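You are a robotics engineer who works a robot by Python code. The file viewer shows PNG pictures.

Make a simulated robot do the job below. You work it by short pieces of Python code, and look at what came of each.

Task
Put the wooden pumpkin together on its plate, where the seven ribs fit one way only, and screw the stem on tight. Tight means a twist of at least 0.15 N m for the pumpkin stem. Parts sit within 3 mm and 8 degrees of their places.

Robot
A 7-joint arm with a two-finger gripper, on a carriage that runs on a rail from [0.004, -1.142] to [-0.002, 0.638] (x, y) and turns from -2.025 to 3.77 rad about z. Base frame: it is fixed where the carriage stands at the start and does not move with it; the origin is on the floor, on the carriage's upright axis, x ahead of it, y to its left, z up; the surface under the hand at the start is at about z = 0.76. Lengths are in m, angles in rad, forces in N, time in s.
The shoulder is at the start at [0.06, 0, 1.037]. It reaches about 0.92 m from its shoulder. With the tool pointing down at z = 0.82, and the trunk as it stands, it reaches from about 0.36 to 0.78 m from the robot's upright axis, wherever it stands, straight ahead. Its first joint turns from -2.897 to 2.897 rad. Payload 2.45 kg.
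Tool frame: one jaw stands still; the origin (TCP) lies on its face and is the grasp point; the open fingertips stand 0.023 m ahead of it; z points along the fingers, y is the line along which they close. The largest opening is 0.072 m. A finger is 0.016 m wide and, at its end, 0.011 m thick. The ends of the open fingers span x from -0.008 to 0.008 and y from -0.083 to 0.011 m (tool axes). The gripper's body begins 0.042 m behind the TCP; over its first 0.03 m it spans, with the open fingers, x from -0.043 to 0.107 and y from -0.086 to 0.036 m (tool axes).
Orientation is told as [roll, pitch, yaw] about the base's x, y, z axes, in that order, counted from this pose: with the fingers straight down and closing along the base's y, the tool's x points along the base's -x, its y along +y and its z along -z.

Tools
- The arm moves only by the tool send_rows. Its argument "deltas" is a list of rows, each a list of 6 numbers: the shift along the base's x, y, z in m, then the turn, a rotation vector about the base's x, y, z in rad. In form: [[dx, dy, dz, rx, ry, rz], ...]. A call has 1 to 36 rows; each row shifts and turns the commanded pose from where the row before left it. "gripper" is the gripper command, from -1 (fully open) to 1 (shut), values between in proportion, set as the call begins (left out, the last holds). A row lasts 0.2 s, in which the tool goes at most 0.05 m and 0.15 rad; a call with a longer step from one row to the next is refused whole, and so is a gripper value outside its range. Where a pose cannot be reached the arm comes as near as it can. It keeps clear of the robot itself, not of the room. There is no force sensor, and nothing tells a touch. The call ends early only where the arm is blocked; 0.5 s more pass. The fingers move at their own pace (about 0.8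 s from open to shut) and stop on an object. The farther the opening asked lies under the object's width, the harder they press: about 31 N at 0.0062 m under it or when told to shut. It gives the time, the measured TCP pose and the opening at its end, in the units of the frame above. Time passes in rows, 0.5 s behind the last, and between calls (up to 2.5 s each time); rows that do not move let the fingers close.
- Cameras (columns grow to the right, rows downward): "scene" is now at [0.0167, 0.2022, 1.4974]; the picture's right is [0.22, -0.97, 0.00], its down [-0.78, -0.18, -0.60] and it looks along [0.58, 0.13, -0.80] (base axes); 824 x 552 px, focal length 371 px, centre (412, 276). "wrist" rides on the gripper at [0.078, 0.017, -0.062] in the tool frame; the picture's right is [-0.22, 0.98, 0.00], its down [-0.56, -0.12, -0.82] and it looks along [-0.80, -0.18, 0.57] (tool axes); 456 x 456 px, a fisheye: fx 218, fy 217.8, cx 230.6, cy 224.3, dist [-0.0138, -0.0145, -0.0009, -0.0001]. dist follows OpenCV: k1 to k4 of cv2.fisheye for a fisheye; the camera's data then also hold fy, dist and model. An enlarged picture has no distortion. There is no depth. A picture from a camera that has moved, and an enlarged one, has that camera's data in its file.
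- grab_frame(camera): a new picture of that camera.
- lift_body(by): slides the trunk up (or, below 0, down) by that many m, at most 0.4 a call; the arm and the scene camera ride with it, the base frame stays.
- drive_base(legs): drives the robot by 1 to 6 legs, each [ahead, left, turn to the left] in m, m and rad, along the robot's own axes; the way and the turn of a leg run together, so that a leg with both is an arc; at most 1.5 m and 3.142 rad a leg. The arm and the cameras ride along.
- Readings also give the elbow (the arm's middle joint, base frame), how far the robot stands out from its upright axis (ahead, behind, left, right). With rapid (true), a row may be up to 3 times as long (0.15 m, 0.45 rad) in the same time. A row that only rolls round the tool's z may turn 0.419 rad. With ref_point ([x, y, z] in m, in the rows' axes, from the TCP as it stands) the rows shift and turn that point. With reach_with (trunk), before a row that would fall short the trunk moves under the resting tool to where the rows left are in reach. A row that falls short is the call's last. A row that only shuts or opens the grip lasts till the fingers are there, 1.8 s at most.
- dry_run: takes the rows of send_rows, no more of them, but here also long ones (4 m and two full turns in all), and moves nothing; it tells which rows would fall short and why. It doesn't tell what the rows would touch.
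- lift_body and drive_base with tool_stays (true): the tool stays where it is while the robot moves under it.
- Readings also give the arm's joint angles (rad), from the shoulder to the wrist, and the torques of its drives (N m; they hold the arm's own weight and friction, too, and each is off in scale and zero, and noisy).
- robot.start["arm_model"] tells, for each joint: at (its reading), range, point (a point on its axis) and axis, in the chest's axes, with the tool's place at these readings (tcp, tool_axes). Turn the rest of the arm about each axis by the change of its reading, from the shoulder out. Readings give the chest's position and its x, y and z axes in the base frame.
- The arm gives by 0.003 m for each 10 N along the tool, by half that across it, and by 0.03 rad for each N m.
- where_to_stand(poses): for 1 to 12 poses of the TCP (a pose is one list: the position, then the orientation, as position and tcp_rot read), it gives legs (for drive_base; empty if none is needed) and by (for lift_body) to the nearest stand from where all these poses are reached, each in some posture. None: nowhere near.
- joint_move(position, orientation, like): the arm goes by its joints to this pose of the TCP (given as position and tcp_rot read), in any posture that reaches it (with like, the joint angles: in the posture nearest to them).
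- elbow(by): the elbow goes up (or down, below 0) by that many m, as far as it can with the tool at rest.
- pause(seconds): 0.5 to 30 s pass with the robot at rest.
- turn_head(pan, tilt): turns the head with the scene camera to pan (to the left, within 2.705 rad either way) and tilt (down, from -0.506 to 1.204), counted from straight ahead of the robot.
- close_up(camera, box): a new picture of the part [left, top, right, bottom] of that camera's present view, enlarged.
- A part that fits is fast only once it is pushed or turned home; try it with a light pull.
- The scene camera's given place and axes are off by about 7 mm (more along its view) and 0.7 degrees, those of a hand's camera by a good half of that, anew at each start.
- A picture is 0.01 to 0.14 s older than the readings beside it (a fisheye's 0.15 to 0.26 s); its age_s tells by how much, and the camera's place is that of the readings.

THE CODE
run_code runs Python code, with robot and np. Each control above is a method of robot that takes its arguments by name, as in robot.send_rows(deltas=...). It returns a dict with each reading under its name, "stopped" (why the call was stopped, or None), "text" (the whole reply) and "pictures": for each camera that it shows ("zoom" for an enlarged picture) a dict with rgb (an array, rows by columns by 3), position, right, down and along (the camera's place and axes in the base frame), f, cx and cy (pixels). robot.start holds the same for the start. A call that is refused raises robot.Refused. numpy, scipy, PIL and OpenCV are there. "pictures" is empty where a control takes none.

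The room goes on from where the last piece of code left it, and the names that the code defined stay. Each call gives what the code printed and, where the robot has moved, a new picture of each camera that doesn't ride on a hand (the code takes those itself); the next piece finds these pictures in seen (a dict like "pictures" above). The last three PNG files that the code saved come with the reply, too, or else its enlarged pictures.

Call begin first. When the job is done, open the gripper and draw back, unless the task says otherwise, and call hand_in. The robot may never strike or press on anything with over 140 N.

Request:
begin()

```text
The code runs in /workdir/runs/start0.
time_s: 0.0
position: [0.4632, -0.0785, 1.1091]
tcp_rot: [0.0, -0.001, 0.0]
opening: 0.0719
joint angles: [-0.325, 0.227, -0.607, 1.932, -0.182, 1.206, -0.681]
joint torques: [2.59, -11.96, -1.27, -6.98, -0.03, -0.07, -0.15]
elbow: [0.1791, 0.0186, 1.4256]
trunk travel left (down, up): [-0.52, 0.07]
robot x, y, heading: [-0.0007, 0.0002, -0.002]
stands out: [0.527, 0.228, 0.848, 1.353]
chest position: [0.0001, -0.0006, 1.0361]
chest axes: [[1.0, 0.0, 0.0], [0.0, 1.0, 0.0], [0.0, 0.0, 1.0]]
head pan, tilt: [0.227, 0.932]
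at 0 s; pictures: scene
```

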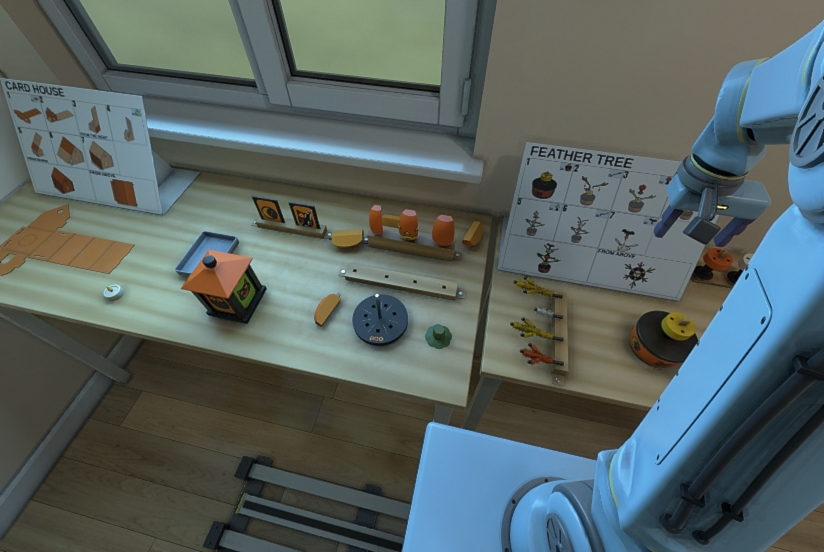

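```python
import json
from PIL import Image
print({k:v for k,v in robot.start.items() if k not in('pictures',)})
p=robot.start['pictures']['scene']
print({k:v for k,v in p.items() if k!='rgb'})
r=robot.close_up(camera='scene', box=[300,180,500,360])
print({k:v for k,v in r['pictures']['zoom'].items() if k!='rgb'}, r['pictures']['zoom']['rgb'].shape)
```

```text
{'stopped': None, 'text': 'time_s: 0.0\nposition: [0.4632, -0.0785, 1.1091]\ntcp_rot: [0.0, -0.001, 0.0]\nopening: 0.0719\njoint angles: [-0.325, 0.227, -0.607, 1.932, -0.182, 1.206, -0.681]\njoint torques: [2.59, -11.96, -1.27, -6.98, -0.03, -0.07, -0.15]\nelbow: [0.1791, 0.0186, 1.4256]\ntrunk travel left (down, up): [-0.52, 0.07]\nrobot x, y, heading: [-0.0007, 0.0002, -0.002]\nstands out: [0.527, 0.228, 0.848, 1.353]\nchest position: [0.0001, -0.0006, 1.0361]\nchest axes: [[1.0, 0.0, 0.0], [0.0, 1.0, 0.0], [0.0, 0.0, 1.0]]\nhead pan, tilt: [0.227, 0.932]', 'time_s': 0.0, 'position': [0.4632, -0.0785, 1.1091], 'tcp_rot': [0.0, -0.001, 0.0], 'opening': 0.0719, 'joint angles': [-0.325, 0.227, -0.607, 1.932, -0.182, 1.206, -0.681], 'joint torques': [2.59, -11.96, -1.27, -6.98, -0.03, -0.07, -0.15], 'elbow': [0.1791, 0.0186, 1.4256], 'trunk travel left (down, up)': [-0.52, 0.07], 'robot x, y, heading': [-0.0007, 0.0002, -0.002], 'stands out': [0.527, 0.228, 0.848, 1.353], 'chest position': [0.0001, -0.0006, 1.0361], 'chest axes': [[1.0, 0.0, 0.0], [0.0, 1.0, 0.0], [0.0, 0.0, 1.0]], 'head pan, tilt': [0.227, 0.932], 'arm_model': {'at': [-0.32498, 0.22637, -0.60772, 1.93243, -0.18169, 1.2069, -0.68068], 'range': [[-2.86234, 2.86234], [-1.46608, 2.05949], [-2.56563, 2.56563], [0.03491, 2.56563], [-2.86234, 2.86234], [-2.86234, 2.86234], [-3.00197, 3.00197]], 'point': [[0.06, 0.0, -0.1684], [0.06, 0.0, 0.0], [0.0859,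 0.0087, 0.1187], [0.1823, 0.0182, 0.3885], [0.2861, -0.0135, 0.3672], [0.4634, -0.078, 0.2533], [0.4634, -0.078, 0.1833]], 'axis': [[0.0, 0.0, -1.0], [-0.3193, 0.9476, 0.0], [0.2127, 0.0717, 0.9745], [0.2652, 0.9556, -0.1282], [0.8044, -0.2926, -0.5171], [0.545, 0.6729, -0.5002], [-0.0001, 0.0, -1.0]], 'slides': [False, False, False, False, False, False, False], 'tcp': [0.4634, -0.078, 0.0717], 'tool_axes': [[-1.0, 0.0, 0.0001], [0.0, 1.0, 0.0], [-0.0001, 0.0, -1.0]]}}
{'position': array([0.0167, 0.2022, 1.4974]), 'right': array([ 0.2244, -0.9745,  0.    ]), 'down': array([-0.7822, -0.1801, -0.5964]), 'along': array([ 0.5812,  0.1338, -0.8027]), 'f': 370.6, 'cx': 412.0, 'cy': 276.0, 'age_s': 0.04}
{'position': array([0.0167, 0.2022, 1.4974]), 'right': array([ 0.2244, -0.9745,  0.    ]), 'down': array([-0.7822, -0.1801, -0.5964]), 'along': array([ 0.5812,  0.1338, -0.8027]), 'f': 1136.4, 'cx': 448.8, 'cy': 294.4, 'age_s': 0.04} (552, 824, 3)
at 0 s; pictures: 002_zoom.png
```

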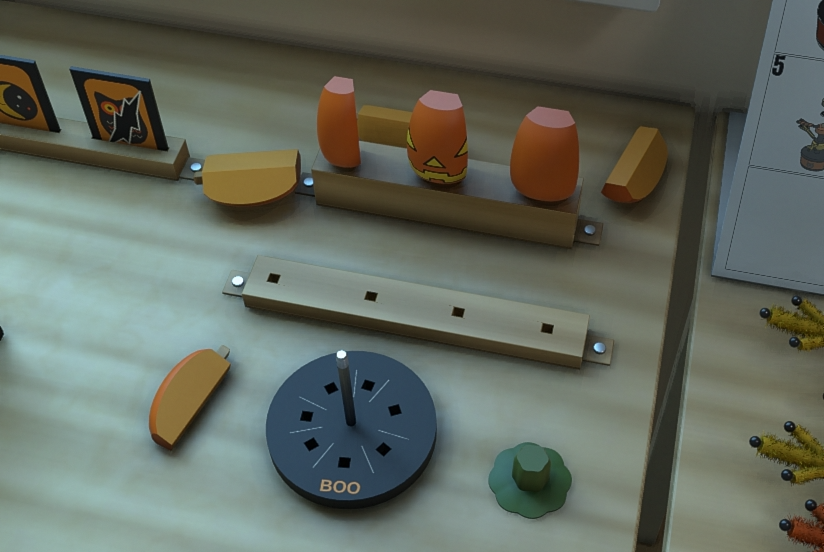

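```python
import cv2
def save(p,name):
    Image.fromarray(np.asarray(p['rgb']).astype(np.uint8)).save(name)
def ray(p,u,v):
    if p.get('model') or p.get('dist') is not None:
        K=np.array([[p['f'],0,p['cx']],[0,p.get('fy',p['f']),p['cy']],[0,0,1.]])
        xy=cv2.fisheye.undistortPoints(np.array([[[u,v]]],float),K,np.array(p['dist'],float))[0,0]
    else:
        xy=[(u-p['cx'])/p['f'],(v-p['cy'])/p.get('fy',p['f'])]
    d=np.array(p['along'])+xy[0]*np.array(p['right'])+xy[1]*np.array(p['down'])
    return d/np.linalg.norm(d)
def onz(p,u,v,z):
    d=ray(p,u,v); o=np.array(p['position']); return o+d*(z-o[2])/d[2]
Z={}
for n,b in dict(plate=[340,280,460,360],rack=[355,190,495,275],left=[300,215,400,340]).items():
    Z[n]=robot.close_up(camera='scene', box=b)['pictures']['zoom']; save(Z[n],n+'.png')
p=robot.start['pictures']['scene']
for n,uv in dict(plate=(380,319),stem=(438,336),front=(327,310),left=(347,238),right=(473,234),r1=(376,232),r3=(443,245)).items():
    print(n,onz(p,*uv,0.77))
```

```text
plate [0.4096972  0.36659138 0.77      ]
stem [0.39712523 0.23154197 0.77      ]
front [0.40522553 0.49131057 0.77      ]
left [0.62687877 0.51921984 0.77      ]
right [0.71606927 0.19607491 0.77      ]
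r1 [0.66496667 0.45051204 0.77      ]
r3 [0.65963868 0.26727643 0.77      ]
at 0 s; pictures: plate.png, rack.png, left.png
```

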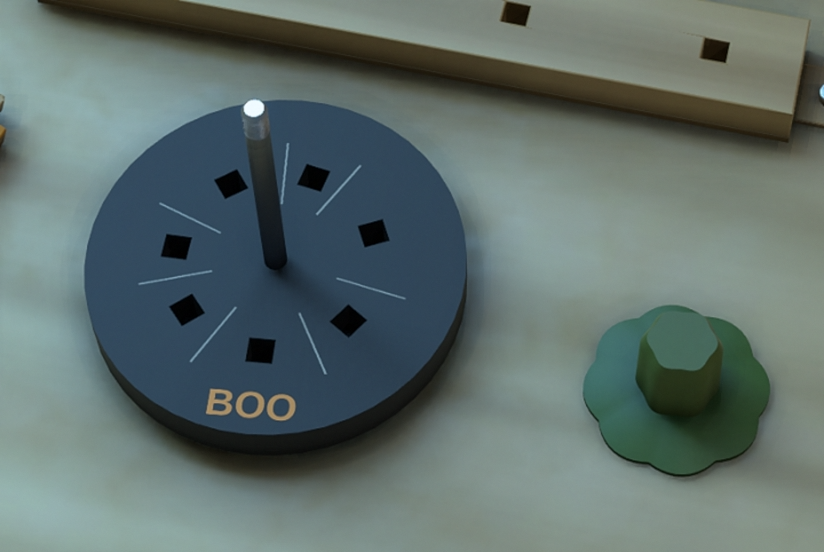

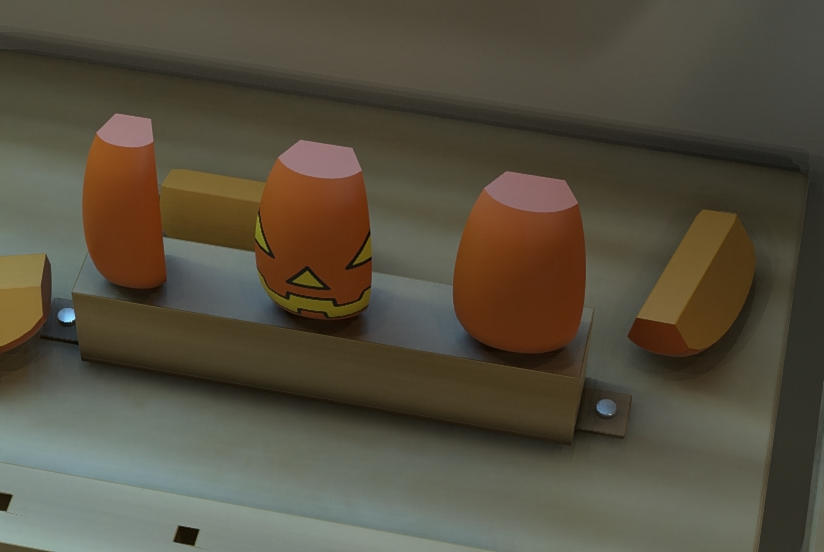

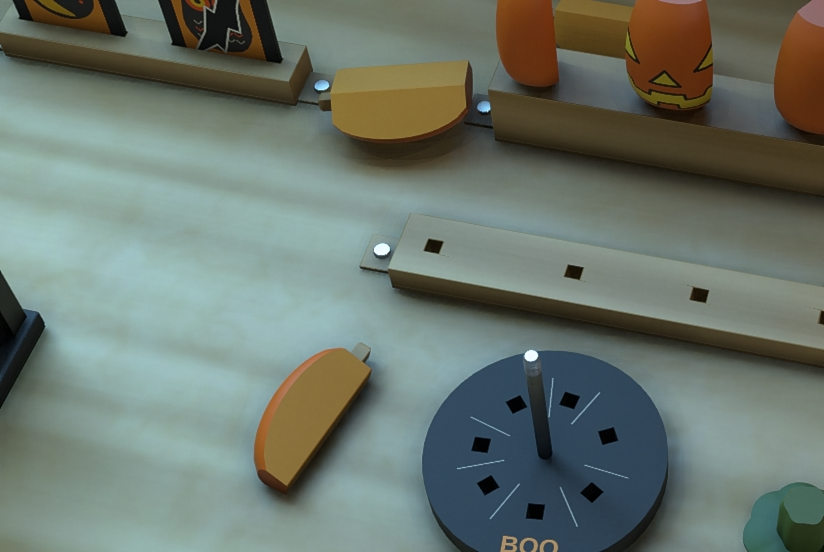

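```python
r=robot.drive_base(legs=[[0,0.33,0]])
print(r['text'])
w=robot.grab_frame(camera='wrist')['pictures']['wrist']
print({k:v for k,v in w.items() if k!='rgb'})
save(w,'w.png')
```

```text
time_s: 2.5
position: [0.4609, 0.2559, 1.1097]
tcp_rot: [-0.001, 0.0, -0.003]
opening: 0.0719
joint angles: [-0.325, 0.227, -0.607, 1.932, -0.182, 1.206, -0.681]
joint torques: [2.63, -11.82, -1.51, -7.02, -0.01, -0.1, -0.12]
elbow: [0.1795, 0.3536, 1.428]
trunk travel left (down, up): [-0.52, 0.07]
robot x, y, heading: [-0.0015, 0.3332, -0.001]
stands out: [0.527, 0.228, 0.513, 1.689]
chest position: [-0.0012, 0.3357, 1.037]
chest axes: [[1.0, -0.0033, 0.0], [0.0033, 1.0, -0.0001], [0.0, 0.0001, 1.0]]
head pan, tilt: [0.227, 0.932]
{'position': array([0.3841, 0.273 , 1.1719]), 'right': array([ 2.226e-01,  9.749e-01, -9.000e-04]), 'down': array([ 0.5586, -0.1268,  0.8197]), 'along': array([ 0.799 , -0.1829, -0.5727]), 'f': 218.0, 'cx': 230.6, 'cy': 224.3, 'fy': 217.8, 'dist': array([-0.0138, -0.0145, -0.0009, -0.0001]), 'model': 'fisheye', 'age_s': 0.185}
at 2 s; pictures: scene, w.png
```

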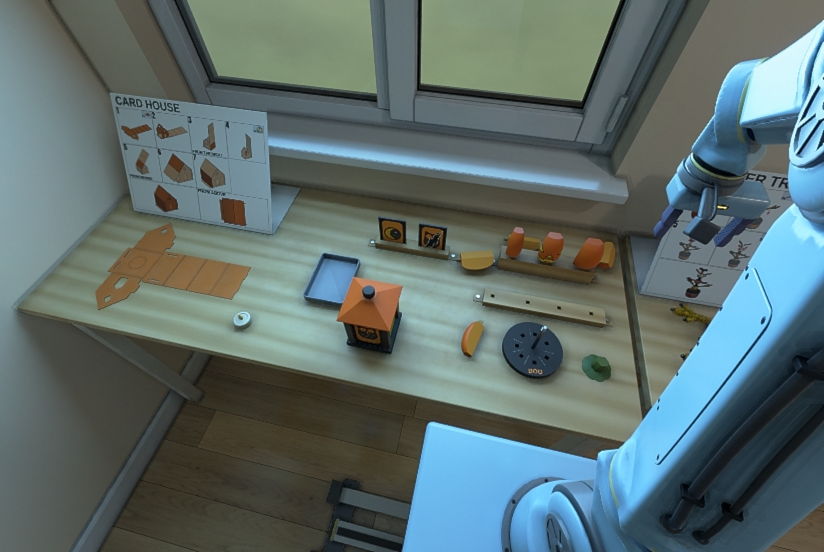

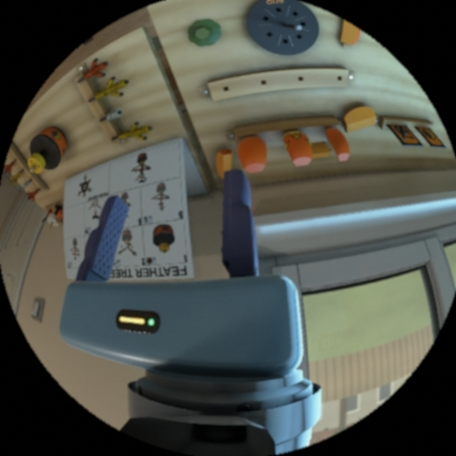

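```python
from scipy.spatial.transform import Rotation as Rot
R0=np.diag([-1.,1,-1])
def rpy2R(rpy): return Rot.from_euler('xyz',rpy).as_matrix()@R0
def R2rpy(R): return Rot.from_matrix(R@R0.T).as_euler('xyz')
np.set_printoptions(precision=4,suppress=True,linewidth=160)
S={'r':r}
def pose(r=None):
    r=r or S['r']; return np.array(r['position']),rpy2R(r['tcp_rot'])
z1=robot.close_up(camera='wrist', box=[230,0,340,80]); print(z1['text']); z1=z1['pictures']['zoom']
print({k:v for k,v in z1.items() if k!='rgb'},z1['rgb'].shape)
z2=robot.close_up(camera='wrist', box=[205,70,385,200])['pictures']['zoom']
save(z1,'a.png');save(z2,'b.png')
z3=robot.close_up(camera='scene', box=[450,210,630,310])['pictures']['zoom'];save(z3,'c.png')
```

```text
0.97 times; it has an f, cx and cy of its own
{'position': array([0.3841, 0.273 , 1.1719]), 'right': array([ 0.2226,  0.9749, -0.0009]), 'down': array([ 0.5586, -0.1268,  0.8197]), 'along': array([ 0.799 , -0.1829, -0.5727]), 'f': 212.2, 'cx': 0.9, 'cy': 454.8, 'age_s': 0.185} (456, 456, 3)
at 2 s; pictures: a.png, b.png, c.png
```

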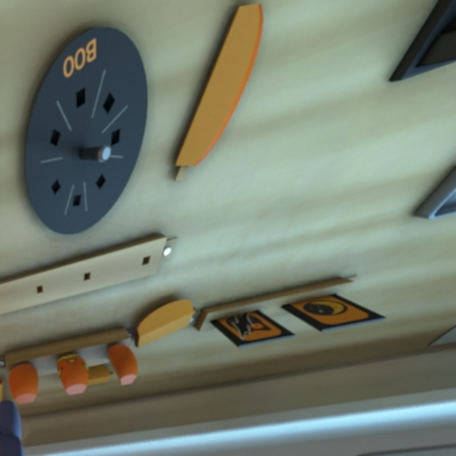

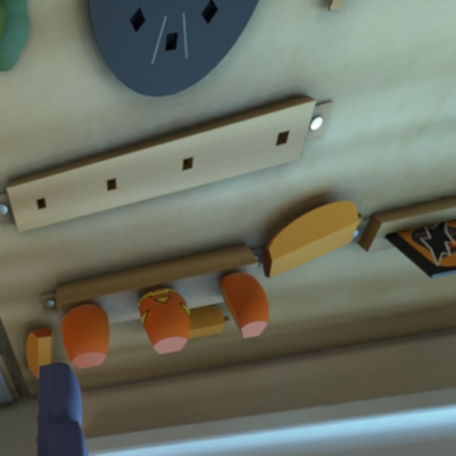

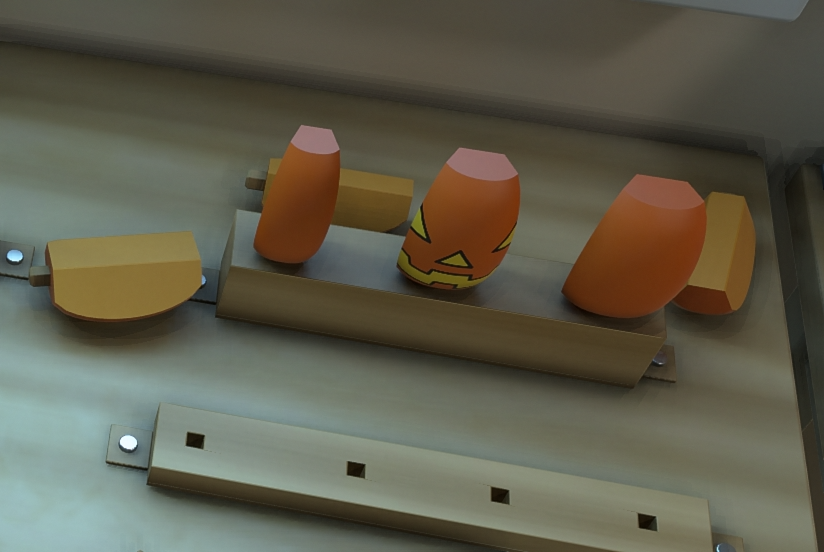

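```python
p0,Rt=pose()
CT=Rt.T@(w['position']-p0); CR=Rt.T@np.array([w['right'],w['down'],w['along']]).T
print(CT,CR)
CT=np.array([0.078,0.017,-0.062])
S['cmd']=(p0.copy(),Rt.copy())
def rows_to(p0,R0_,p1,R1,step=0.04,rstep=0.13,nmin=1,rv=None):
    d=np.array(p1)-p0
    if rv is None: rv=Rot.from_matrix(R1@R0_.T).as_rotvec()
    n=int(max(nmin,np.ceil(np.linalg.norm(d)/step),np.ceil(np.linalg.norm(rv)/rstep)))
    return [list(map(float,np.r_[d/n,rv/n]))]*n
def brief(r):
    print('t',r['time_s'],'p',r['position'],'rpy',r['tcp_rot'],'op',r['opening'],'q',r['joint angles'],'stop',r['stopped'])
def lookpose(target,dist,Rtool):
    a=Rtool@CR[:,2]
    cam=np.array(target)-a*dist
    return cam-Rtool@CT
def Rz(a): return Rot.from_rotvec([0,0,a]).as_matrix()
def Ry(a): return Rot.from_rotvec([0,a,0]).as_matrix()
def Rx(a): return Rot.from_rotvec([a,0,0]).as_matrix()
for yaw in (np.pi/2,-np.pi/2,2.9,-2.9):
    R1=Rz(yaw)@Ry(0.5)@R0
    p1=lookpose([0.41,0.366,0.78],0.28,R1)
    print(yaw,p1,R1[:,2],R1@CR[:,2])
    rows=rows_to(p0,Rt,p1,R1)
    print(robot.dry_run(deltas=rows)['text'])
```

```text
[ 0.0769  0.0168 -0.0622] [[-0.2197 -0.559  -0.7995]
 [ 0.9756 -0.1259 -0.1799]
 [-0.0001 -0.8196  0.5729]]
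1.5707963267948966 [0.3766 0.2852 0.9363] [-0.     -0.4794 -0.8776] [ 0.1799  0.427  -0.8861]
every row is in reach
-1.5707963267948966 [0.4434 0.4468 0.9363] [-0.      0.4794 -0.8776] [-0.1799 -0.427  -0.8861]
every row is in reach
2.9 [0.4805 0.3142 0.9363] [ 0.4655 -0.1147 -0.8776] [-0.3716  0.2769 -0.8861]
every row is in reach
-2.9 [0.4965 0.3529 0.9363] [ 0.4655  0.1147 -0.8776] [-0.4577  0.0725 -0.8861]
every row is in reach
at 2 s; pictures: scene
```

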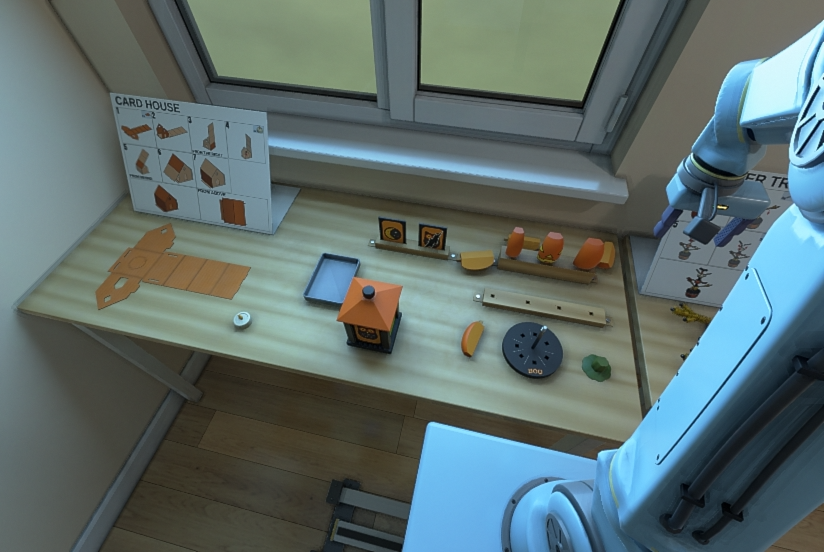

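```python
def send(rows,**k):
    out=None
    for i in range(0,len(rows),36):
        chunk=rows[i:i+36]
        out=robot.send_rows(deltas=chunk,**k)
        p,R=S['cmd']
        for d in chunk:
            p=p+np.array(d[:3]); R=Rot.from_rotvec(d[3:]).as_matrix()@R
        S['cmd']=(p,R); S['r']=out
        if out['stopped']:
            print('STOPPED',out['text']); S['cmd']=pose(out); break
    return out
def err():
    p,R=pose(); pc,Rc=S['cmd']
    return (p-pc)*1000, Rot.from_matrix(R@Rc.T).as_rotvec()
def goto(p1,R1=None,step=0.04,rstep=0.13,nmin=1,rv=None,quiet=False,hold=0,**k):
    pc,Rc=S['cmd']
    if R1 is None: R1=Rc
    rows=rows_to(pc,Rc,p1,R1,step,rstep,nmin,rv)+[[0.]*6]*hold
    r=send(rows,**k)
    if not quiet:
        brief(r); print('  err mm,rad',*err())
    return r
def wpic(box=None):
    if box is None: g=robot.grab_frame(camera='wrist'); return g['pictures']['wrist']
    g=robot.close_up(camera='wrist',box=list(map(int,box))); return g['pictures']['zoom']
def proj(p,X):
    X=np.atleast_2d(X)-np.array(p['position'])
    c=X@np.array([p['right'],p['down'],p['along']]).T
    if p.get('dist') is not None:
        rr=np.hypot(c[:,0],c[:,1]); th=np.arctan2(rr,c[:,2]); k=p['dist']
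        td=th*(1+k[0]*th**2+k[1]*th**4+k[2]*th**6+k[3]*th**8)
        s=td/np.maximum(rr,1e-12)
        return np.c_[p['cx']+p['f']*c[:,0]*s,p['cy']+p['fy']*c[:,1]*s]
    return np.c_[p['cx']+p['f']*c[:,0]/c[:,2],p['cy']+p['f']*c[:,1]/c[:,2]]
R1=Rz(np.pi/2)@Ry(0.5)@R0
p1=lookpose([0.41,0.366,0.78],0.30,R1)
goto(p1,R1,hold=2)
g=robot.grab_frame(camera='wrist'); print(g['text'],g.keys())
w=g['pictures']['wrist']; save(w,'a.png')
z=wpic([170,164,290,284]); save(z,'b.png'); print({k:v for k,v in z.items() if k!='rgb'})
```

```text
t 6.2 p [0.3731, 0.2753, 0.9544] rpy [0.002, 0.502, 1.569] op 0.0719 q [-0.552, 0.394, -0.545, 2.459, -0.853, 0.538, -1.004] stop None
  err mm,rad [ 0.0788 -1.323   0.3837] [-0.002   0.0018 -0.0028]
taken dict_keys(['stopped', 'text', 'taken', 'pictures'])
{'position': array([0.3568, 0.2371, 1.0456]), 'right': array([-0.9757,  0.1947, -0.1006]), 'down': array([0.1299, 0.8836, 0.4499]), 'along': array([ 0.1765,  0.4259, -0.8874]), 'f': 782.3, 'cx': 230.3, 'cy': 229.0, 'age_s': 0.187}
at 6 s; pictures: scene, a.png, b.png
```

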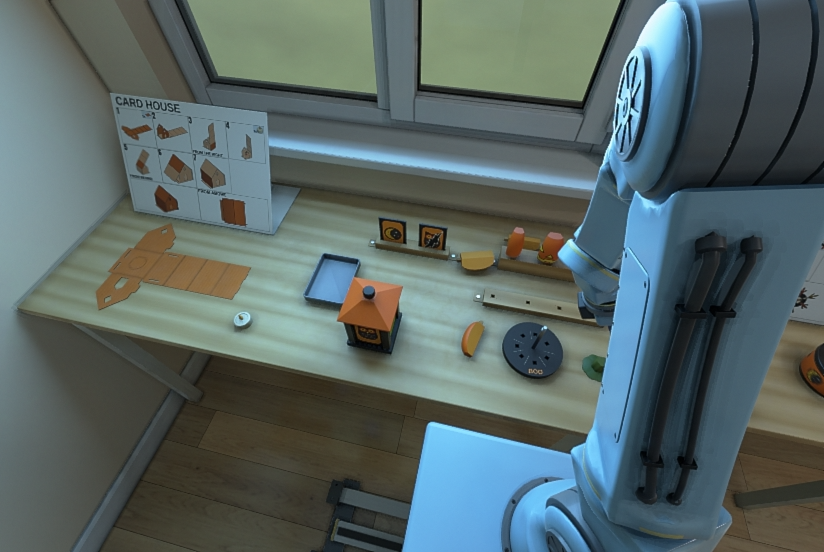

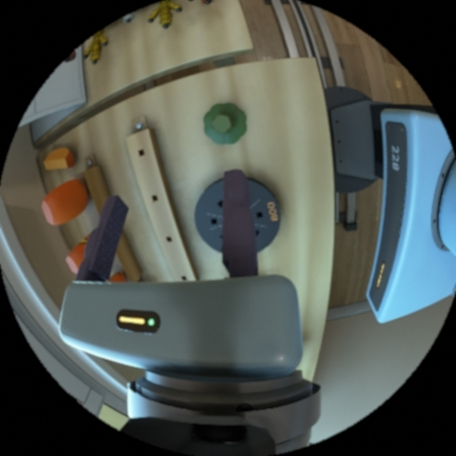

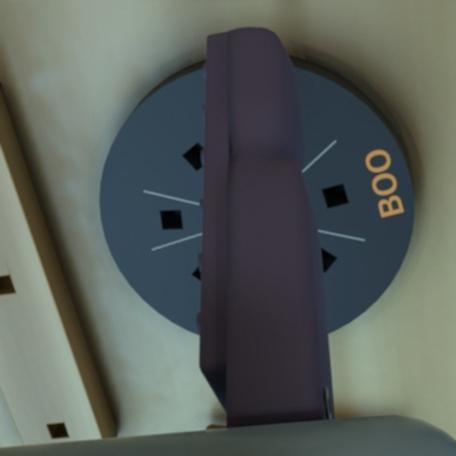

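```python
def tri(obs):
    A=np.zeros((3,3));b=np.zeros(3)
    for p,u,v in obs:
        d=ray(p,u,v);M=np.eye(3)-np.outer(d,d);A+=M;b+=M@np.array(p['position'])
    X=np.linalg.solve(A,b)
    res=[np.linalg.norm(np.cross(ray(p,u,v),X-p['position']))*1000 for p,u,v in obs]
    return X,np.round(res,2)
Z['plate2']=robot.close_up(camera='scene', box=[475,310,595,390])['pictures']['zoom']; save(Z['plate2'],'a.png')
Z['rack2']=z3
print('r1 top inner-left',tri([(Z['rack'],115,114),(z3,302,125)]))
print('r3 top inner-left',tri([(Z['rack'],506,172),(z3,636,175)]))
print('r3 top inner-right',tri([(Z['rack'],565,181),(z3,688,181)]))
print('rack top front-left',tri([(Z['rack'],73,292),(z3,222,276)]))
print('rack bot front-left',tri([(Z['rack'],81,358),(z3,216,316)]))
print('rack hole1',tri([(Z['left'],433,246),(z3,195,440)]))
```

```text
r1 top inner-left (array([0.6434, 0.4382, 0.8888]), array([0.27, 0.27]))
r3 top inner-left (array([0.6475, 0.2779, 0.8871]), array([0.01, 0.01]))
r3 top inner-right (array([0.6474, 0.2542, 0.888 ]), array([0.44, 0.44]))
rack top front-left (array([0.6192, 0.4582, 0.7991]), array([3.09, 3.09]))
rack bot front-left (array([0.614 , 0.4556, 0.7668]), array([0.05, 0.05]))
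rack hole1 (array([0.5193, 0.4607, 0.782 ]), array([0.16, 0.16]))
at 6 s; pictures: a.png
```

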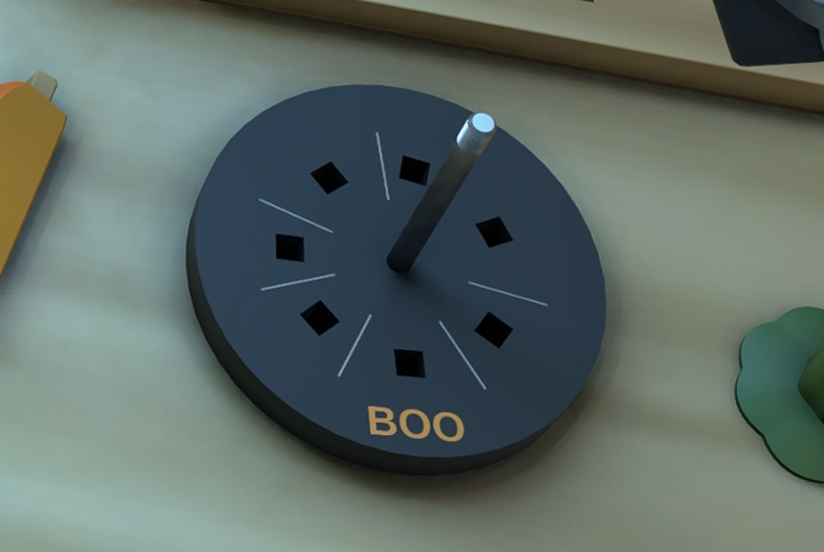

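```python
print('rodtop',tri([(Z['plate'],254,108),(Z['plate2'],483,123)]))
print('hole front',tri([(Z['plate'],260,350),(Z['plate2'],409,363)]))
print('hole right',tri([(Z['plate'],374,233),(Z['plate2'],494,232)]))
print('hole left',tri([(Z['plate'],176,246),(Z['plate2'],290,247)]))
LD=np.cos(0.5)*CR[:,2]-np.sin(0.5)*CR[:,1]
def lookpose(target,dist,Rtool,ld=None):
    a=Rtool@(LD if ld is None else ld)
    return np.array(target)-a*dist-Rtool@CT
def wzoom(X,half):
    w=wpic(); u,v=proj(w,X)[0]
    b=[max(0,u-half),max(0,v-half),min(456,u+half),min(456,v+half)]
    z=wpic(b); z['tool']=pose(); z['cmd']=S['cmd']; z['q']=S['r']['joint angles']; z['full']=w
    return z
PC=np.array([0.41,0.366,0.78])
V=[]
R1=Rz(np.pi/2)@R0
goto(lookpose(PC,0.27,R1),R1,hold=2)
z=wzoom(PC,55);V.append(z);save(z,'a.png');save(z['full'],'b.png')
```

```text
rodtop (array([0.4073, 0.3651, 0.8694]), array([0.01, 0.01]))
hole front (array([0.3754, 0.361 , 0.7792]), array([0.05, 0.05]))
hole right (array([0.4251, 0.3366, 0.7793]), array([0.07, 0.07]))
hole left (array([0.4056, 0.398 , 0.7799]), array([0.11, 0.11]))
t 7.6 p [0.4019, 0.3259, 0.9566] rpy [0.003, -0.001, 1.575] op 0.0719 q [0.028, 0.318, 0.005, 2.358, -0.145, 0.545, -1.731] stop None
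  err mm,rad [ 1.2311 -1.0068 -3.2321] [0.001  0.003  0.0042]
at 8 s; pictures: scene, a.png, b.png
```

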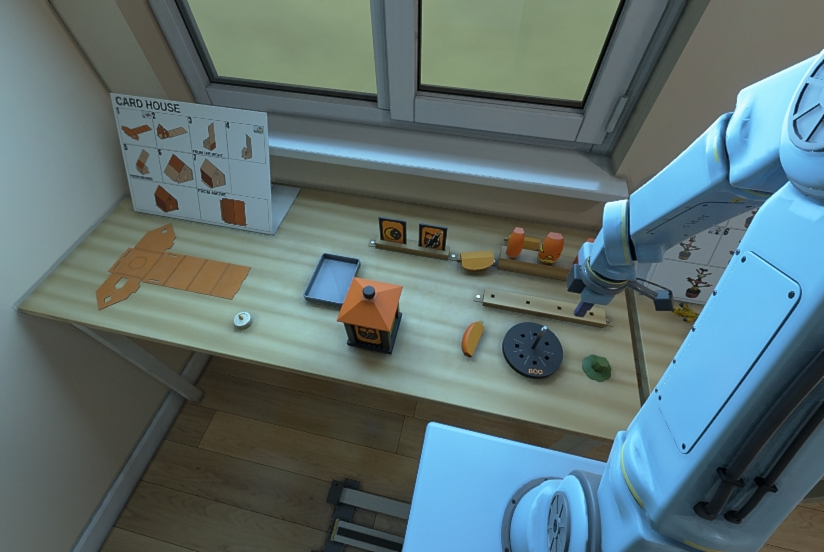

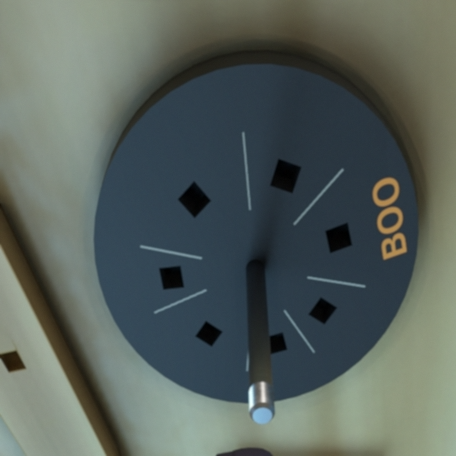

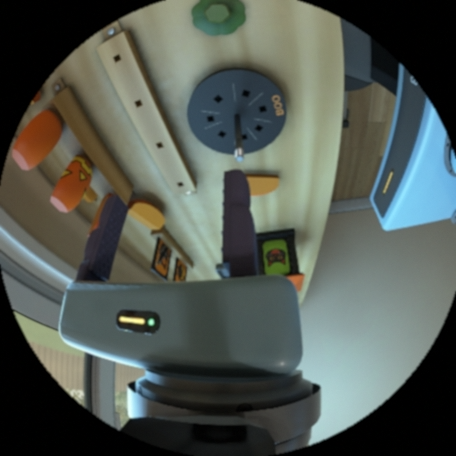

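```python
print(S['r']['text'])
cur=np.pi/2
for yaw,dist in [(2.5,0.25),(0.8,0.25),(0.0,0.24),(-0.8,0.3),(-1.57,0.24),(-2.3,0.27),(-3.0,0.24)]:
    R1=Rz(yaw)@R0
    goto(lookpose(PC,dist,R1),R1,hold=3,rv=np.array([0,0,yaw-cur]),rstep=0.3 if False else 0.14); cur=yaw
    print('   chest',S['r']['chest position'],S['r']['robot x, y, heading'])
    z=wzoom(PC,62);V.append(z)
im=np.vstack([np.hstack([v['rgb'] for v in V[:4]]),np.hstack([v['rgb'] for v in V[4:8]])])
Image.fromarray(im).save('a.png')
```

```text
time_s: 7.6
position: [0.4019, 0.3259, 0.9566]
tcp_rot: [0.003, -0.001, 1.575]
opening: 0.0719
joint angles: [0.028, 0.318, 0.005, 2.358, -0.145, 0.545, -1.731]
joint torques: [2.87, -13.43, 0.04, -4.09, 0.22, -0.16, -0.14]
elbow: [0.2201, 0.332, 1.4097]
joints allow a turn about the tool's z of: [6.283, -2.094]
trunk travel left (down, up): [-0.52, 0.07]
robot x, y, heading: [-0.0007, 0.3344, 0.0]
stands out: [0.489, 0.228, 0.512, 1.689]
chest position: [-0.0012, 0.3362, 1.0375]
chest axes: [[1.0, -0.0033, -0.0001], [0.0033, 1.0, 0.0001], [0.0001, -0.0001, 1.0]]
head pan, tilt: [0.227, 0.932]
t 9.9 p [0.4313, 0.3415, 0.9404] rpy [-0.001, -0.001, 2.501] op 0.0719 q [0.195, 0.415, 0.257, 2.279, -0.363, 0.543, -2.4] stop None
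  err mm,rad [ 1.3466 -0.3818 -1.5187] [0.0014 0.0002 0.001 ]
   chest [-0.0013, 0.3362, 1.0375] [-0.0007, 0.3344, 0.0]
t 13.2 p [0.3838, 0.3493, 0.9412] rpy [0.002, -0.004, 0.801] op 0.0719 q [-0.213, 0.337, -0.197, 2.428, 0.068, 0.449, -1.059] stop None
  err mm,rad [ 0.2881 -0.0204 -0.7187] [ 0.0043 -0.0013  0.001 ]
   chest [-0.0012, 0.3362, 1.0371] [-0.0007, 0.3344, 0.0]
t 15.1 p [0.3851, 0.372, 0.9322] rpy [-0.001, 0.004, -0.001] op 0.0719 q [-0.483, 0.389, -0.436, 2.424, 0.316, 0.459, -0.445] stop None
  err mm,rad [ 1.1829 -0.4054 -0.7619] [-0.001  0.004 -0.001]
   chest [-0.0012, 0.3362, 1.0372] [-0.0007, 0.3344, 0.0]
t 17.0 p [0.3823, 0.4122, 0.9859] rpy [0.002, -0.001, -0.799] op 0.0719 q [-0.92, 0.316, -0.798, 2.358, 0.227, 0.695, 0.421] stop None
  err mm,rad [-0.1915  0.2838 -0.8024] [ 0.0007 -0.0021  0.001 ]
   chest [-0.0012, 0.3362, 1.0372] [-0.0007, 0.3344, 0.0]
t 18.9 p [0.4177, 0.393, 0.9323] rpy [-0.003, 0.001, -1.57] op 0.0719 q [-0.836, 0.559, -0.852, 2.314, 0.62, 0.688, 0.752] stop None
  err mm,rad [ 1.3154  0.9121 -0.6619] [0.001 0.003 0.   ]
   chest [-0.0012, 0.3362, 1.0368] [-0.0007, 0.3344, 0.0]
t 20.8 p [0.4422, 0.3898, 0.9583] rpy [0.001, -0.004, -2.297] op 0.0719 q [-0.976, 0.663, -1.108, 2.215, 0.613, 0.937, 1.335] stop None
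  err mm,rad [-0.8051  0.8651 -1.5321] [-0.0037  0.0019  0.003 ]
   chest [-0.0012, 0.3362, 1.0368] [-0.0007, 0.3344, 0.0]
t 22.7 p [0.4381, 0.3631, 0.932] rpy [0.001, -0.004, -2.998] op 0.0719 q [-0.962, 0.826, -1.222, 2.26, 0.799, 1.047, 1.73] stop None
  err mm,rad [ 1.3742 -0.2395 -0.9619] [-0.0016  0.0038  0.002 ]
   chest [-0.0012, 0.3362, 1.0368] [-0.0007, 0.3344, 0.0]
at 23 s; pictures: scene, a.png
```

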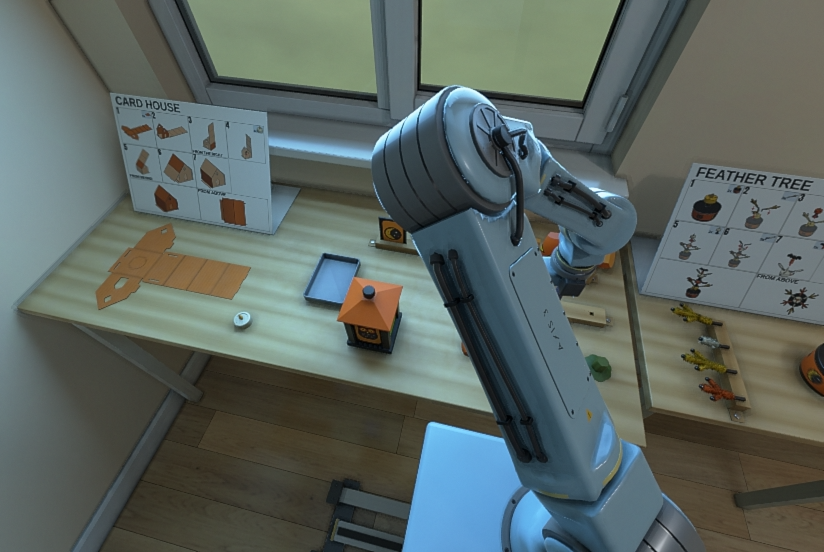

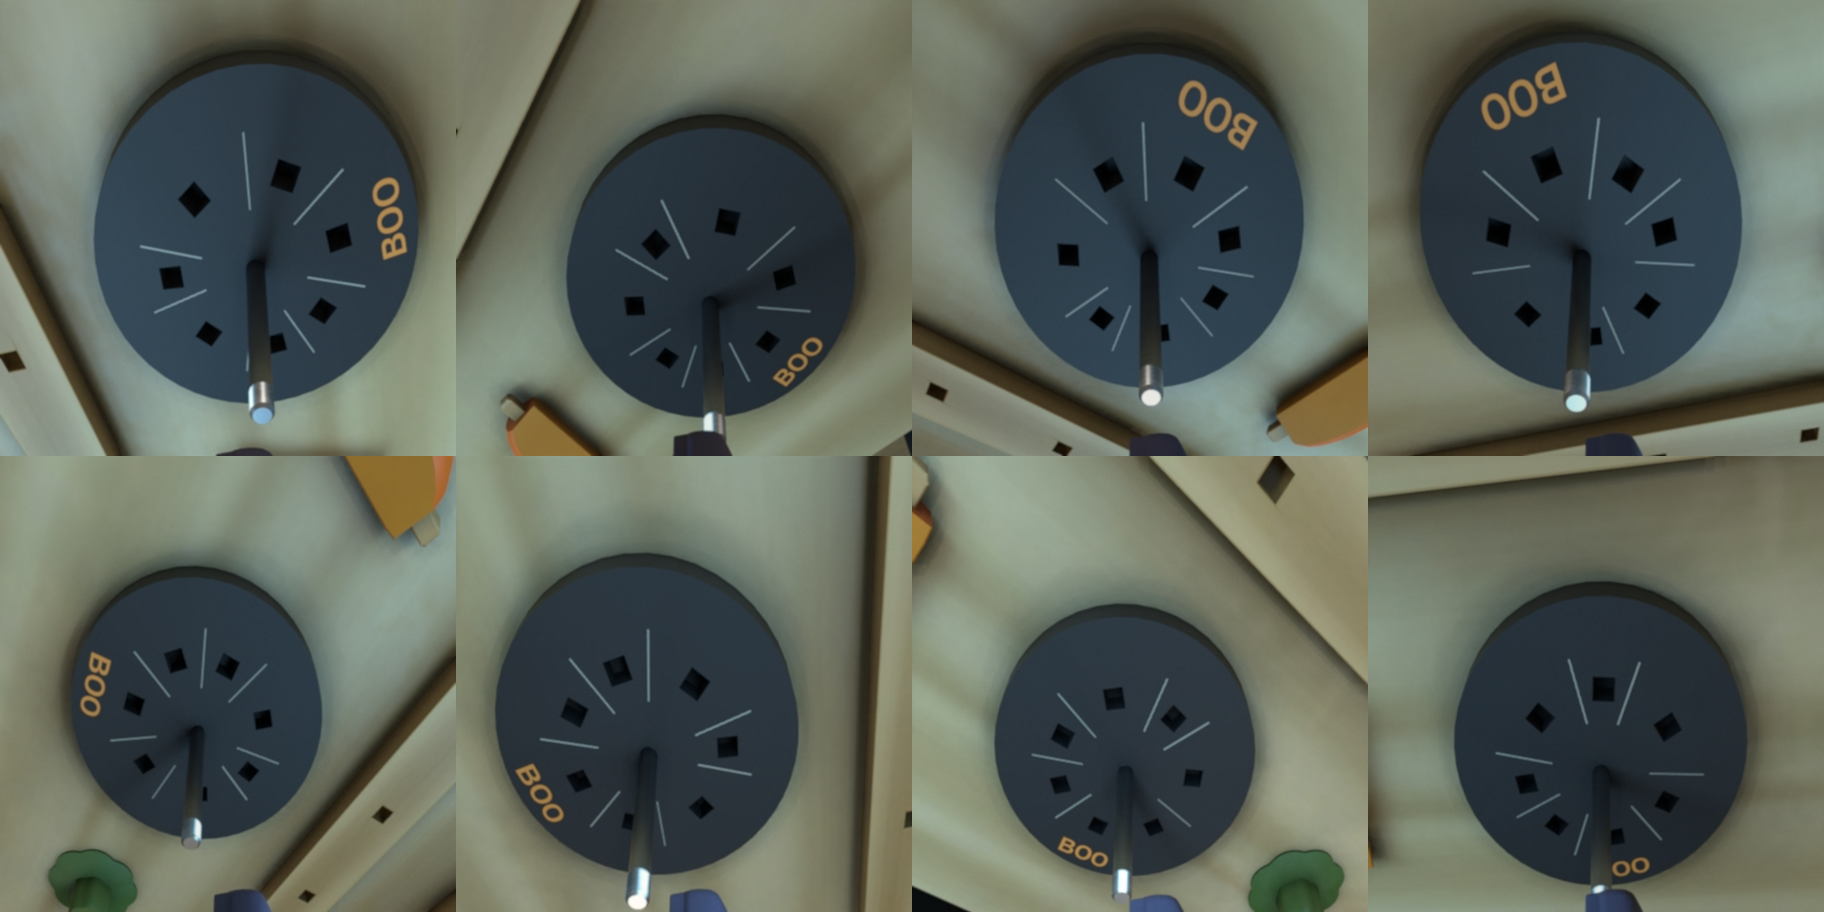

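```python
from scipy.optimize import least_squares
def holes_in(z,center,rad=0.05,zp=0.78):
    g=z['rgb'].astype(np.float32).sum(2)
    up=4
    G=cv2.resize(cv2.GaussianBlur(g,(0,0),0.6),None,fx=up,fy=up,interpolation=cv2.INTER_CUBIC)
    bg=cv2.resize(cv2.medianBlur((g/3).astype(np.uint8),71).astype(np.float32)*3,None,fx=up,fy=up)
    m=(G<0.62*bg).astype(np.uint8)
    cs,_=cv2.findContours(m,cv2.RETR_EXTERNAL,cv2.CHAIN_APPROX_NONE)
    out=[]
    for c in cs:
        h=cv2.convexHull(c)[:,0,:].astype(float)
        if cv2.contourArea(c)<up*up*60: continue
        uv=(h+0.5)/up-0.5
        W=np.array([onz(z,u,v,zp) for u,v in uv])[:,:2]
        Wm=((W-center[:2])*1000).astype(np.float32)
        M=cv2.moments(Wm); 
        if M['m00']<1: continue
        c2=np.array([M['m10'],M['m01']])/M['m00']
        if np.linalg.norm(c2)>rad*1000 or not 40<M['m00']<130: continue
        rect=cv2.minAreaRect(Wm)
        if abs(rect[1][0]-rect[1][1])>1.0 or M['m00']/(rect[1][0]*rect[1][1])<0.85: continue
        X=np.r_[center[:2]+c2/1000,zp]
        out.append(dict(X=X,uv=proj(z,X)[0],size=rect[1],ang=rect[2],c=c2))
    return out
for i,z in enumerate(V):
    z['h']=holes_in(z,PC)
    print(i,[(np.round(h['c'],1).tolist(),round(np.mean(h['size']),1)) for h in z['h']])
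```

```text
0 [([-12.0, 31.5], np.float64(7.6)), ([14.6, 21.2], np.float64(8.0)), ([-31.9, 21.7], np.float64(8.1)), ([22.7, -3.9], np.float64(8.1)), ([-40.5, -4.4], np.float64(8.1)), ([7.1, -27.7], np.float64(8.1)), ([-24.7, -27.9], np.float64(8.2))]
1 [([-15.9, 33.3], np.float64(8.1)), ([-44.9, -2.5], np.float64(8.0)), ([10.0, 23.0], np.float64(8.1)), ([-29.1, -26.1], np.float64(8.3)), ([18.2, -2.1], np.float64(8.1)), ([2.7, -25.9], np.float64(8.1))]
2 [([23.7, -6.4], np.float64(8.0)), ([-10.2, 28.9], np.float64(8.0)), ([8.2, -30.1], np.float64(8.1)), ([-30.7, 19.1], np.float64(8.1)), ([-23.5, -30.2], np.float64(8.1)), ([-39.2, -6.7], np.float64(8.1))]
3 [([6.8, -31.6], np.float64(8.1)), ([13.9, 17.1], np.float64(8.0)), ([-24.8, -31.9], np.float64(8.1)), ([-11.9, 27.2], np.float64(8.1)), ([-32.3, 17.4], np.float64(8.1)), ([-40.7, -8.5], np.float64(8.1))]
4 [([17.3, -9.9], np.float64(8.0)), ([-30.0, -34.1], np.float64(8.2)), ([9.1, 15.2], np.float64(8.1)), ([-45.9, -10.5], np.float64(8.1)), ([-16.9, 25.4], np.float64(8.1)), ([-37.5, 15.6], np.float64(8.1))]
5 [([-0.1, -31.2], np.float64(8.0)), ([-47.7, -8.1], np.float64(8.0)), ([15.2, -7.4], np.float64(8.0)), ([-39.3, 17.9], np.float64(8.0)), ([7.1, 17.6], np.float64(8.0)), ([-18.8, 27.7], np.float64(8.1))]
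6 [([-33.1, -29.8], np.float64(8.1)), ([-49.1, -6.3], np.float64(8.0)), ([-40.6, 19.8], np.float64(8.0)), ([-1.2, -29.5], np.float64(8.0)), ([-19.9, 29.7], np.float64(8.0)), ([14.2, -5.6], np.float64(8.0)), ([6.1, 19.4], np.float64(8.0))]
7 [([-38.2, 22.9], np.float64(8.0)), ([-30.7, -26.6], np.float64(8.2)), ([-17.6, 32.7], np.float64(8.0)), ([1.1, -26.3], np.float64(8.1)), ([8.3, 22.5], np.float64(8.1)), ([16.5, -2.5], np.float64(8.1))]
at 23 s; pictures: none, as the robot has not moved
```

```python
H0=np.array([(-40.5,-4.4),(-24.7,-27.9),(7.1,-27.7),(22.7,-3.9),(14.6,21.2),(-12.0,31.5),(-31.9,21.7)])+[-3.5,-1]
for z in V:
    for h in z['h']: h['id']=int(np.argmin(np.linalg.norm(H0-h['c'],axis=1)))
    g=z['rgb'].astype(float).sum(2)
    u,v=proj(z,[0.4073-0.005,0.3651,0.8694])[0]
    print(np.round([u,v]), np.array(z['tool'][1]).T@(z['position']-z['tool'][0]))
rod={0:(262,415),2:(1151-912,397),3:(1576-1368,402),4:(191,843-456),5:(638-456,902-456),6:(1122-912,895-456)}
def campose(z,x,src='tool'):
    p,R=z[src]
    return p+R@(CT+x[:3]), R@CR@Rot.from_rotvec(x[3:6]).as_matrix()
def pj(z,cp,X):
    c=(np.atleast_2d(X)-cp[0])@cp[1]
    return np.c_[z['cx']+z['f']*c[:,0]/c[:,2],z['cy']+z['f']*c[:,1]/c[:,2]]
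u_,s_,vt_=np.linalg.svd(CR); CR=u_@vt_
def fit(src,sp=0.0006,sr=0.002):
    n=len(V)
    def f(x):
        Hs=np.c_[x[6:20].reshape(7,2),np.full(7,x[20])]; res=[]
        for i,z in enumerate(V):
            e=x[24+6*i:30+6*i]
            p,R=z[src]; zz=dict(z); zz['t']=(p+e[:3],Rot.from_rotvec(e[3:]).as_matrix()@R)
            cp=campose(zz,x,'t')
            for h in z['h']: res+=list((pj(z,cp,Hs[h['id']])[0]-h['uv'])/0.2)
            if i in rod: res+=list((pj(z,cp,x[21:24])[0]-rod[i])/1.0)
            res+=list(e[:3]/sp)+list(e[3:]/sr)
        res+=list(x[:3]/0.004)+list(x[3:6]/0.007)
        return np.array(res)
    x0=np.r_[np.zeros(6),(H0/1000+PC[:2]).ravel(),0.78,0.405,0.365,0.87,np.zeros(6*n)]
    s=least_squares(f,x0,x_scale=0.001)
    cov=np.linalg.inv(s.jac.T@s.jac); sd=np.sqrt(np.diag(cov))
    print(src,'cost',2*s.cost,len(s.fun)-len(x0)); x=s.x
    print('he',x[:6],sd[:6]);print(x[6:20].reshape(7,2),x[20],x[21:24],sd[[6,7,20,23]]);print(x[24:].reshape(-1,6)*1000)
    return x
xa=fit('tool');xb=fit('cmd')
```

```text
[257. 421.] [ 0.0775  0.019  -0.0631]
[251. 436.] [ 0.0776  0.0188 -0.0629]
[243. 408.] [ 0.0783  0.018  -0.0612]
[220. 413.] [ 0.0788  0.0182 -0.0616]
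[211. 389.] [ 0.0775  0.017  -0.0612]
[204. 441.] [ 0.0773  0.0161 -0.0615]
[221. 429.] [ 0.0767  0.0185 -0.062 ]
[237. 452.] [ 0.0773  0.017  -0.0628]
tool cost 77.00657225507946 94
he [ 0.0055  0.0041  0.0005  0.0024  0.0044 -0.0003] [0.0014 0.0009 0.004  0.0016 0.0055 0.004 ]
[[0.3654 0.3598]
 [0.3818 0.3356]
 [0.4145 0.336 ]
 [0.4304 0.3605]
 [0.422  0.3863]
 [0.3951 0.3968]
 [0.3741 0.3867]] 0.7720058927329001 [0.398  0.3641 0.8607] [0.0006 0.0004 0.0049 0.0044]
[[-0.2932  0.5509  0.4107  0.2154  0.1055 -2.3809]
 [ 0.9826 -0.0182  0.1728  0.8811 -1.7276  1.0382]
 [-0.1638 -0.247  -0.3674 -0.5181  0.462   2.3907]
 [-0.7818  0.2987  0.023   0.532   0.7299  0.9113]
 [ 0.4286  0.0537 -0.495  -0.1041 -0.3771  0.9136]
 [-0.3556 -0.5842 -0.4746 -1.6105 -0.3826 -0.6854]
 [ 0.4355 -0.6339  0.3285 -1.1739 -1.5351 -0.8965]
 [-0.2523  0.58    0.4021  1.176   0.376  -1.036 ]]
cmd cost 77.66394784053712 94
he [0.007  0.0043 0.0003 0.0014 0.0037 0.0008] [0.0014 0.0009 0.004  0.0016 0.0055 0.004 ]
[[0.3645 0.3599]
 [0.3809 0.3354]
 [0.414  0.3357]
 [0.4301 0.3604]
 [0.4216 0.3865]
 [0.3945 0.3971]
 [0.3733 0.3869]] 0.7714227381088772 [0.3972 0.3642 0.861 ] [0.0006 0.0004 0.0049 0.0044]
[[-0.2688  0.0747 -1.1643 -1.5134  0.5634 -0.5471]
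 [ 1.3949 -0.1357 -0.0802  0.8111 -2.5055  0.8787]
 [-0.1834  0.3976  0.098   1.2882 -0.167   1.8762]
 [-0.3082 -0.088   0.2025 -0.2816  1.4125 -0.7298]
 [ 0.2622  0.3571  0.0258  0.4293 -0.9291  0.3898]
 [ 0.0652 -0.0548 -0.0952 -0.4805 -0.0134 -1.0138]
 [-0.8007 -0.5993  0.342  -1.7091  0.4411 -0.1533]
 [-0.1611  0.0483  0.6714  0.3612  1.1307 -0.5443]]
at 23 s; pictures: none, as the robot has not moved
```

```python
def toolfromcam(z):
    Rc=np.array([z['right'],z['down'],z['along']]).T
    u_,s_,vt_=np.linalg.svd(Rc); Rc=u_@vt_
    R=Rc@CR.T
    return np.array(z['position'])-R@CT,R
for z in V:
    z['cam']=toolfromcam(z)
    print((z['cam'][0]-z['cmd'][0])*1000,Rot.from_matrix(z['cam'][1]@z['cmd'][1].T).as_rotvec()*1000,'|',(z['tool'][0]-z['cam'][0])*1000, Rot.from_matrix(z['cam'][1].T@z['tool'][1]).as_rotvec()*1000)
xc=fit('cam',0.0003,0.001)
```

```text
[-0.6461 -0.7111 -2.3651] [-2.3836  2.8078  2.6009] | [ 1.8771 -0.2957 -0.867 ] [-0.188  -3.3753 -1.6093]
[ 0.0257 -1.676  -0.8056] [ 0.0718 -1.7452  1.8922] | [ 1.3209  1.2943 -0.713 ] [-0.1008 -2.3553  0.8939]
[-0.5972  0.3814 -1.5273] [ 2.7995 -2.5145  1.7855] | [ 0.8853 -0.4018  0.8087] [-1.8537 -0.2405  0.785 ]
[ 0.53    1.1869 -1.1328] [0.7607 3.3123 3.1446] | [ 0.6528 -1.5923  0.3709] [1.7508 0.6893 4.1458]
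[ 0.0868  0.0988 -1.7458] [1.3787 1.1861 3.0126] | [-0.2784  0.185   0.9434] [-1.8884 -2.8173  2.0097]
[ 0.5929  0.2062 -1.1757] [0.8934 3.2999 2.8208] | [0.7225 0.7059 0.5138] [-0.3006  0.1081  2.819 ]
[-0.633  -1.2002 -1.345 ] [-5.1077  3.8116  3.2695] | [-0.1721  2.0652 -0.1871] [-0.4482  2.3491  0.2696]
[ 0.7034 -0.4758 -0.1693] [-1.4815  3.7741  3.3496] | [ 0.6708  0.2362 -0.7926] [-0.0672 -0.0543  1.3477]
cam cost 122.58310144093238 94
he [ 0.0056  0.0026  0.0007  0.0019  0.0073 -0.0016] [0.001  0.0008 0.004  0.0014 0.0051 0.0037]
[[0.3648 0.3594]
 [0.3812 0.3353]
 [0.4139 0.3358]
 [0.4296 0.3603]
 [0.421  0.386 ]
 [0.3942 0.3964]
 [0.3733 0.3861]] 0.7726457585380644 [0.3972 0.3638 0.8611] [0.0004 0.0003 0.0044 0.0041]
[[-0.1372  0.5288 -0.109   0.8259 -0.055  -0.0273]
 [ 0.6154  0.4689 -0.1894  1.1057 -1.4073  0.6474]
 [-0.6031  0.0357  0.1644 -0.054   0.8688  1.6838]
 [-0.7171 -0.7481  0.2141 -1.2076  1.0165 -0.9019]
 [ 0.5441  0.0432  0.1387 -0.1451 -1.391   0.2153]
 [ 0.3509 -0.4573  0.0266 -1.1076 -0.9903 -0.8789]
 [ 0.3026  0.287  -0.1297  0.6928 -1.0967 -0.2786]
 [-0.3556 -0.1582 -0.1157 -0.2607  0.3326 -0.3142]]
at 23 s; pictures: none, as the robot has not moved
```

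```python
def yawgoto(p1,R1,**k):
    # rotation path that keeps the unwrapped yaw given in S['yaw']
    return goto(p1,R1,**k)
R1=Rz(-1.5)@R0
goto(lookpose(PC,0.29,R1),R1,rv=np.array([0,0,1.5]))
PC=np.array([0.3975,0.364,0.772])
for R1,dist in [(Rz(-1.5)@Ry(-0.6)@R0,0.27),(Rz(-0.8)@Rx(0.6)@R0,0.29),(Rz(0.6)@Rx(-0.6)@R0,0.29),(Rz(1.5)@Ry(-0.6)@R0,0.27),(Rz(1.5)@Ry(0.7)@R0,0.27)]:
    p1=lookpose(PC,dist,R1)
    t=robot.dry_run(deltas=rows_to(*S['cmd'],p1,R1))['text']; print(p1,t)
    if 'every row' not in t: continue
    goto(p1,R1,hold=3)
    z=wzoom(PC,58);V.append(z)
im=np.hstack([v['rgb'] for v in V[8:]])
Image.fromarray(im).save('a.png')
```

```text
t 25.6 p [0.4178, 0.4162, 0.9754] rpy [0.002, 0.0, -1.495] op 0.0719 q [-0.991, 0.478, -0.958, 2.26, 0.421, 0.805, 0.86] stop None
  err mm,rad [-0.0744  1.7548 -2.3456] [ 0.0001 -0.002   0.005 ]
[0.3973 0.4981 0.8983] every row is in reach
t 27.3 p [0.3985, 0.4991, 0.8949] rpy [0.002, -0.602, -1.496] op 0.0719 q [-1.45, 1.025, -1.1, 2.136, 0.253, 0.881, 1.356] stop None
  err mm,rad [ 1.1574  0.9692 -3.4482] [-0.0019 -0.0018  0.0051]
[0.2908 0.327  0.9416] would fall short: row 4, 5, 6, 7, 8, 9, 10 (row 4: joint 4 at its end (1 is at the shoulder); short by 0.007 m and 0.035 rad; the last pose is in reach with the trunk moved by -0.2 m; with reach_with the robot looks for a place from which the rows are in reach)
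[0.2898 0.4369 0.9288] would fall short: row 13, 14, 15, 16 (row 13: joint 4 at its end (1 is at the shoulder); short by 0.003 m and 0.035 rad; the last pose is in reach with the trunk moved by -0.15 m; with reach_with the robot looks for a place from which the rows are in reach)
[0.3787 0.2312 0.8983] would fall short: row 8, 9, 10, 11, 12, 13, 14, 15, 16, 17, 18, 19, 20, 21, 22, 23, 24 (row 8: joint 4 at its end (1 is at the shoulder); short by 0.01 m and 0.122 rad; another posture of the arm reaches the last pose; with reach_with the robot looks for a place from which the rows are in reach)
[0.3943 0.4504 0.9347] every row is in reach
t 32.7 p [0.3935, 0.4489, 0.9326] rpy [-0.002, 0.694, 1.495] op 0.0719 q [-0.908, 0.614, -0.405, 2.166, -0.71, 1.012, -0.881] stop None
  err mm,rad [-0.7722 -1.4957 -2.1278] [ 0.0059 -0.002  -0.0037]
at 33 s; pictures: scene, a.png
```

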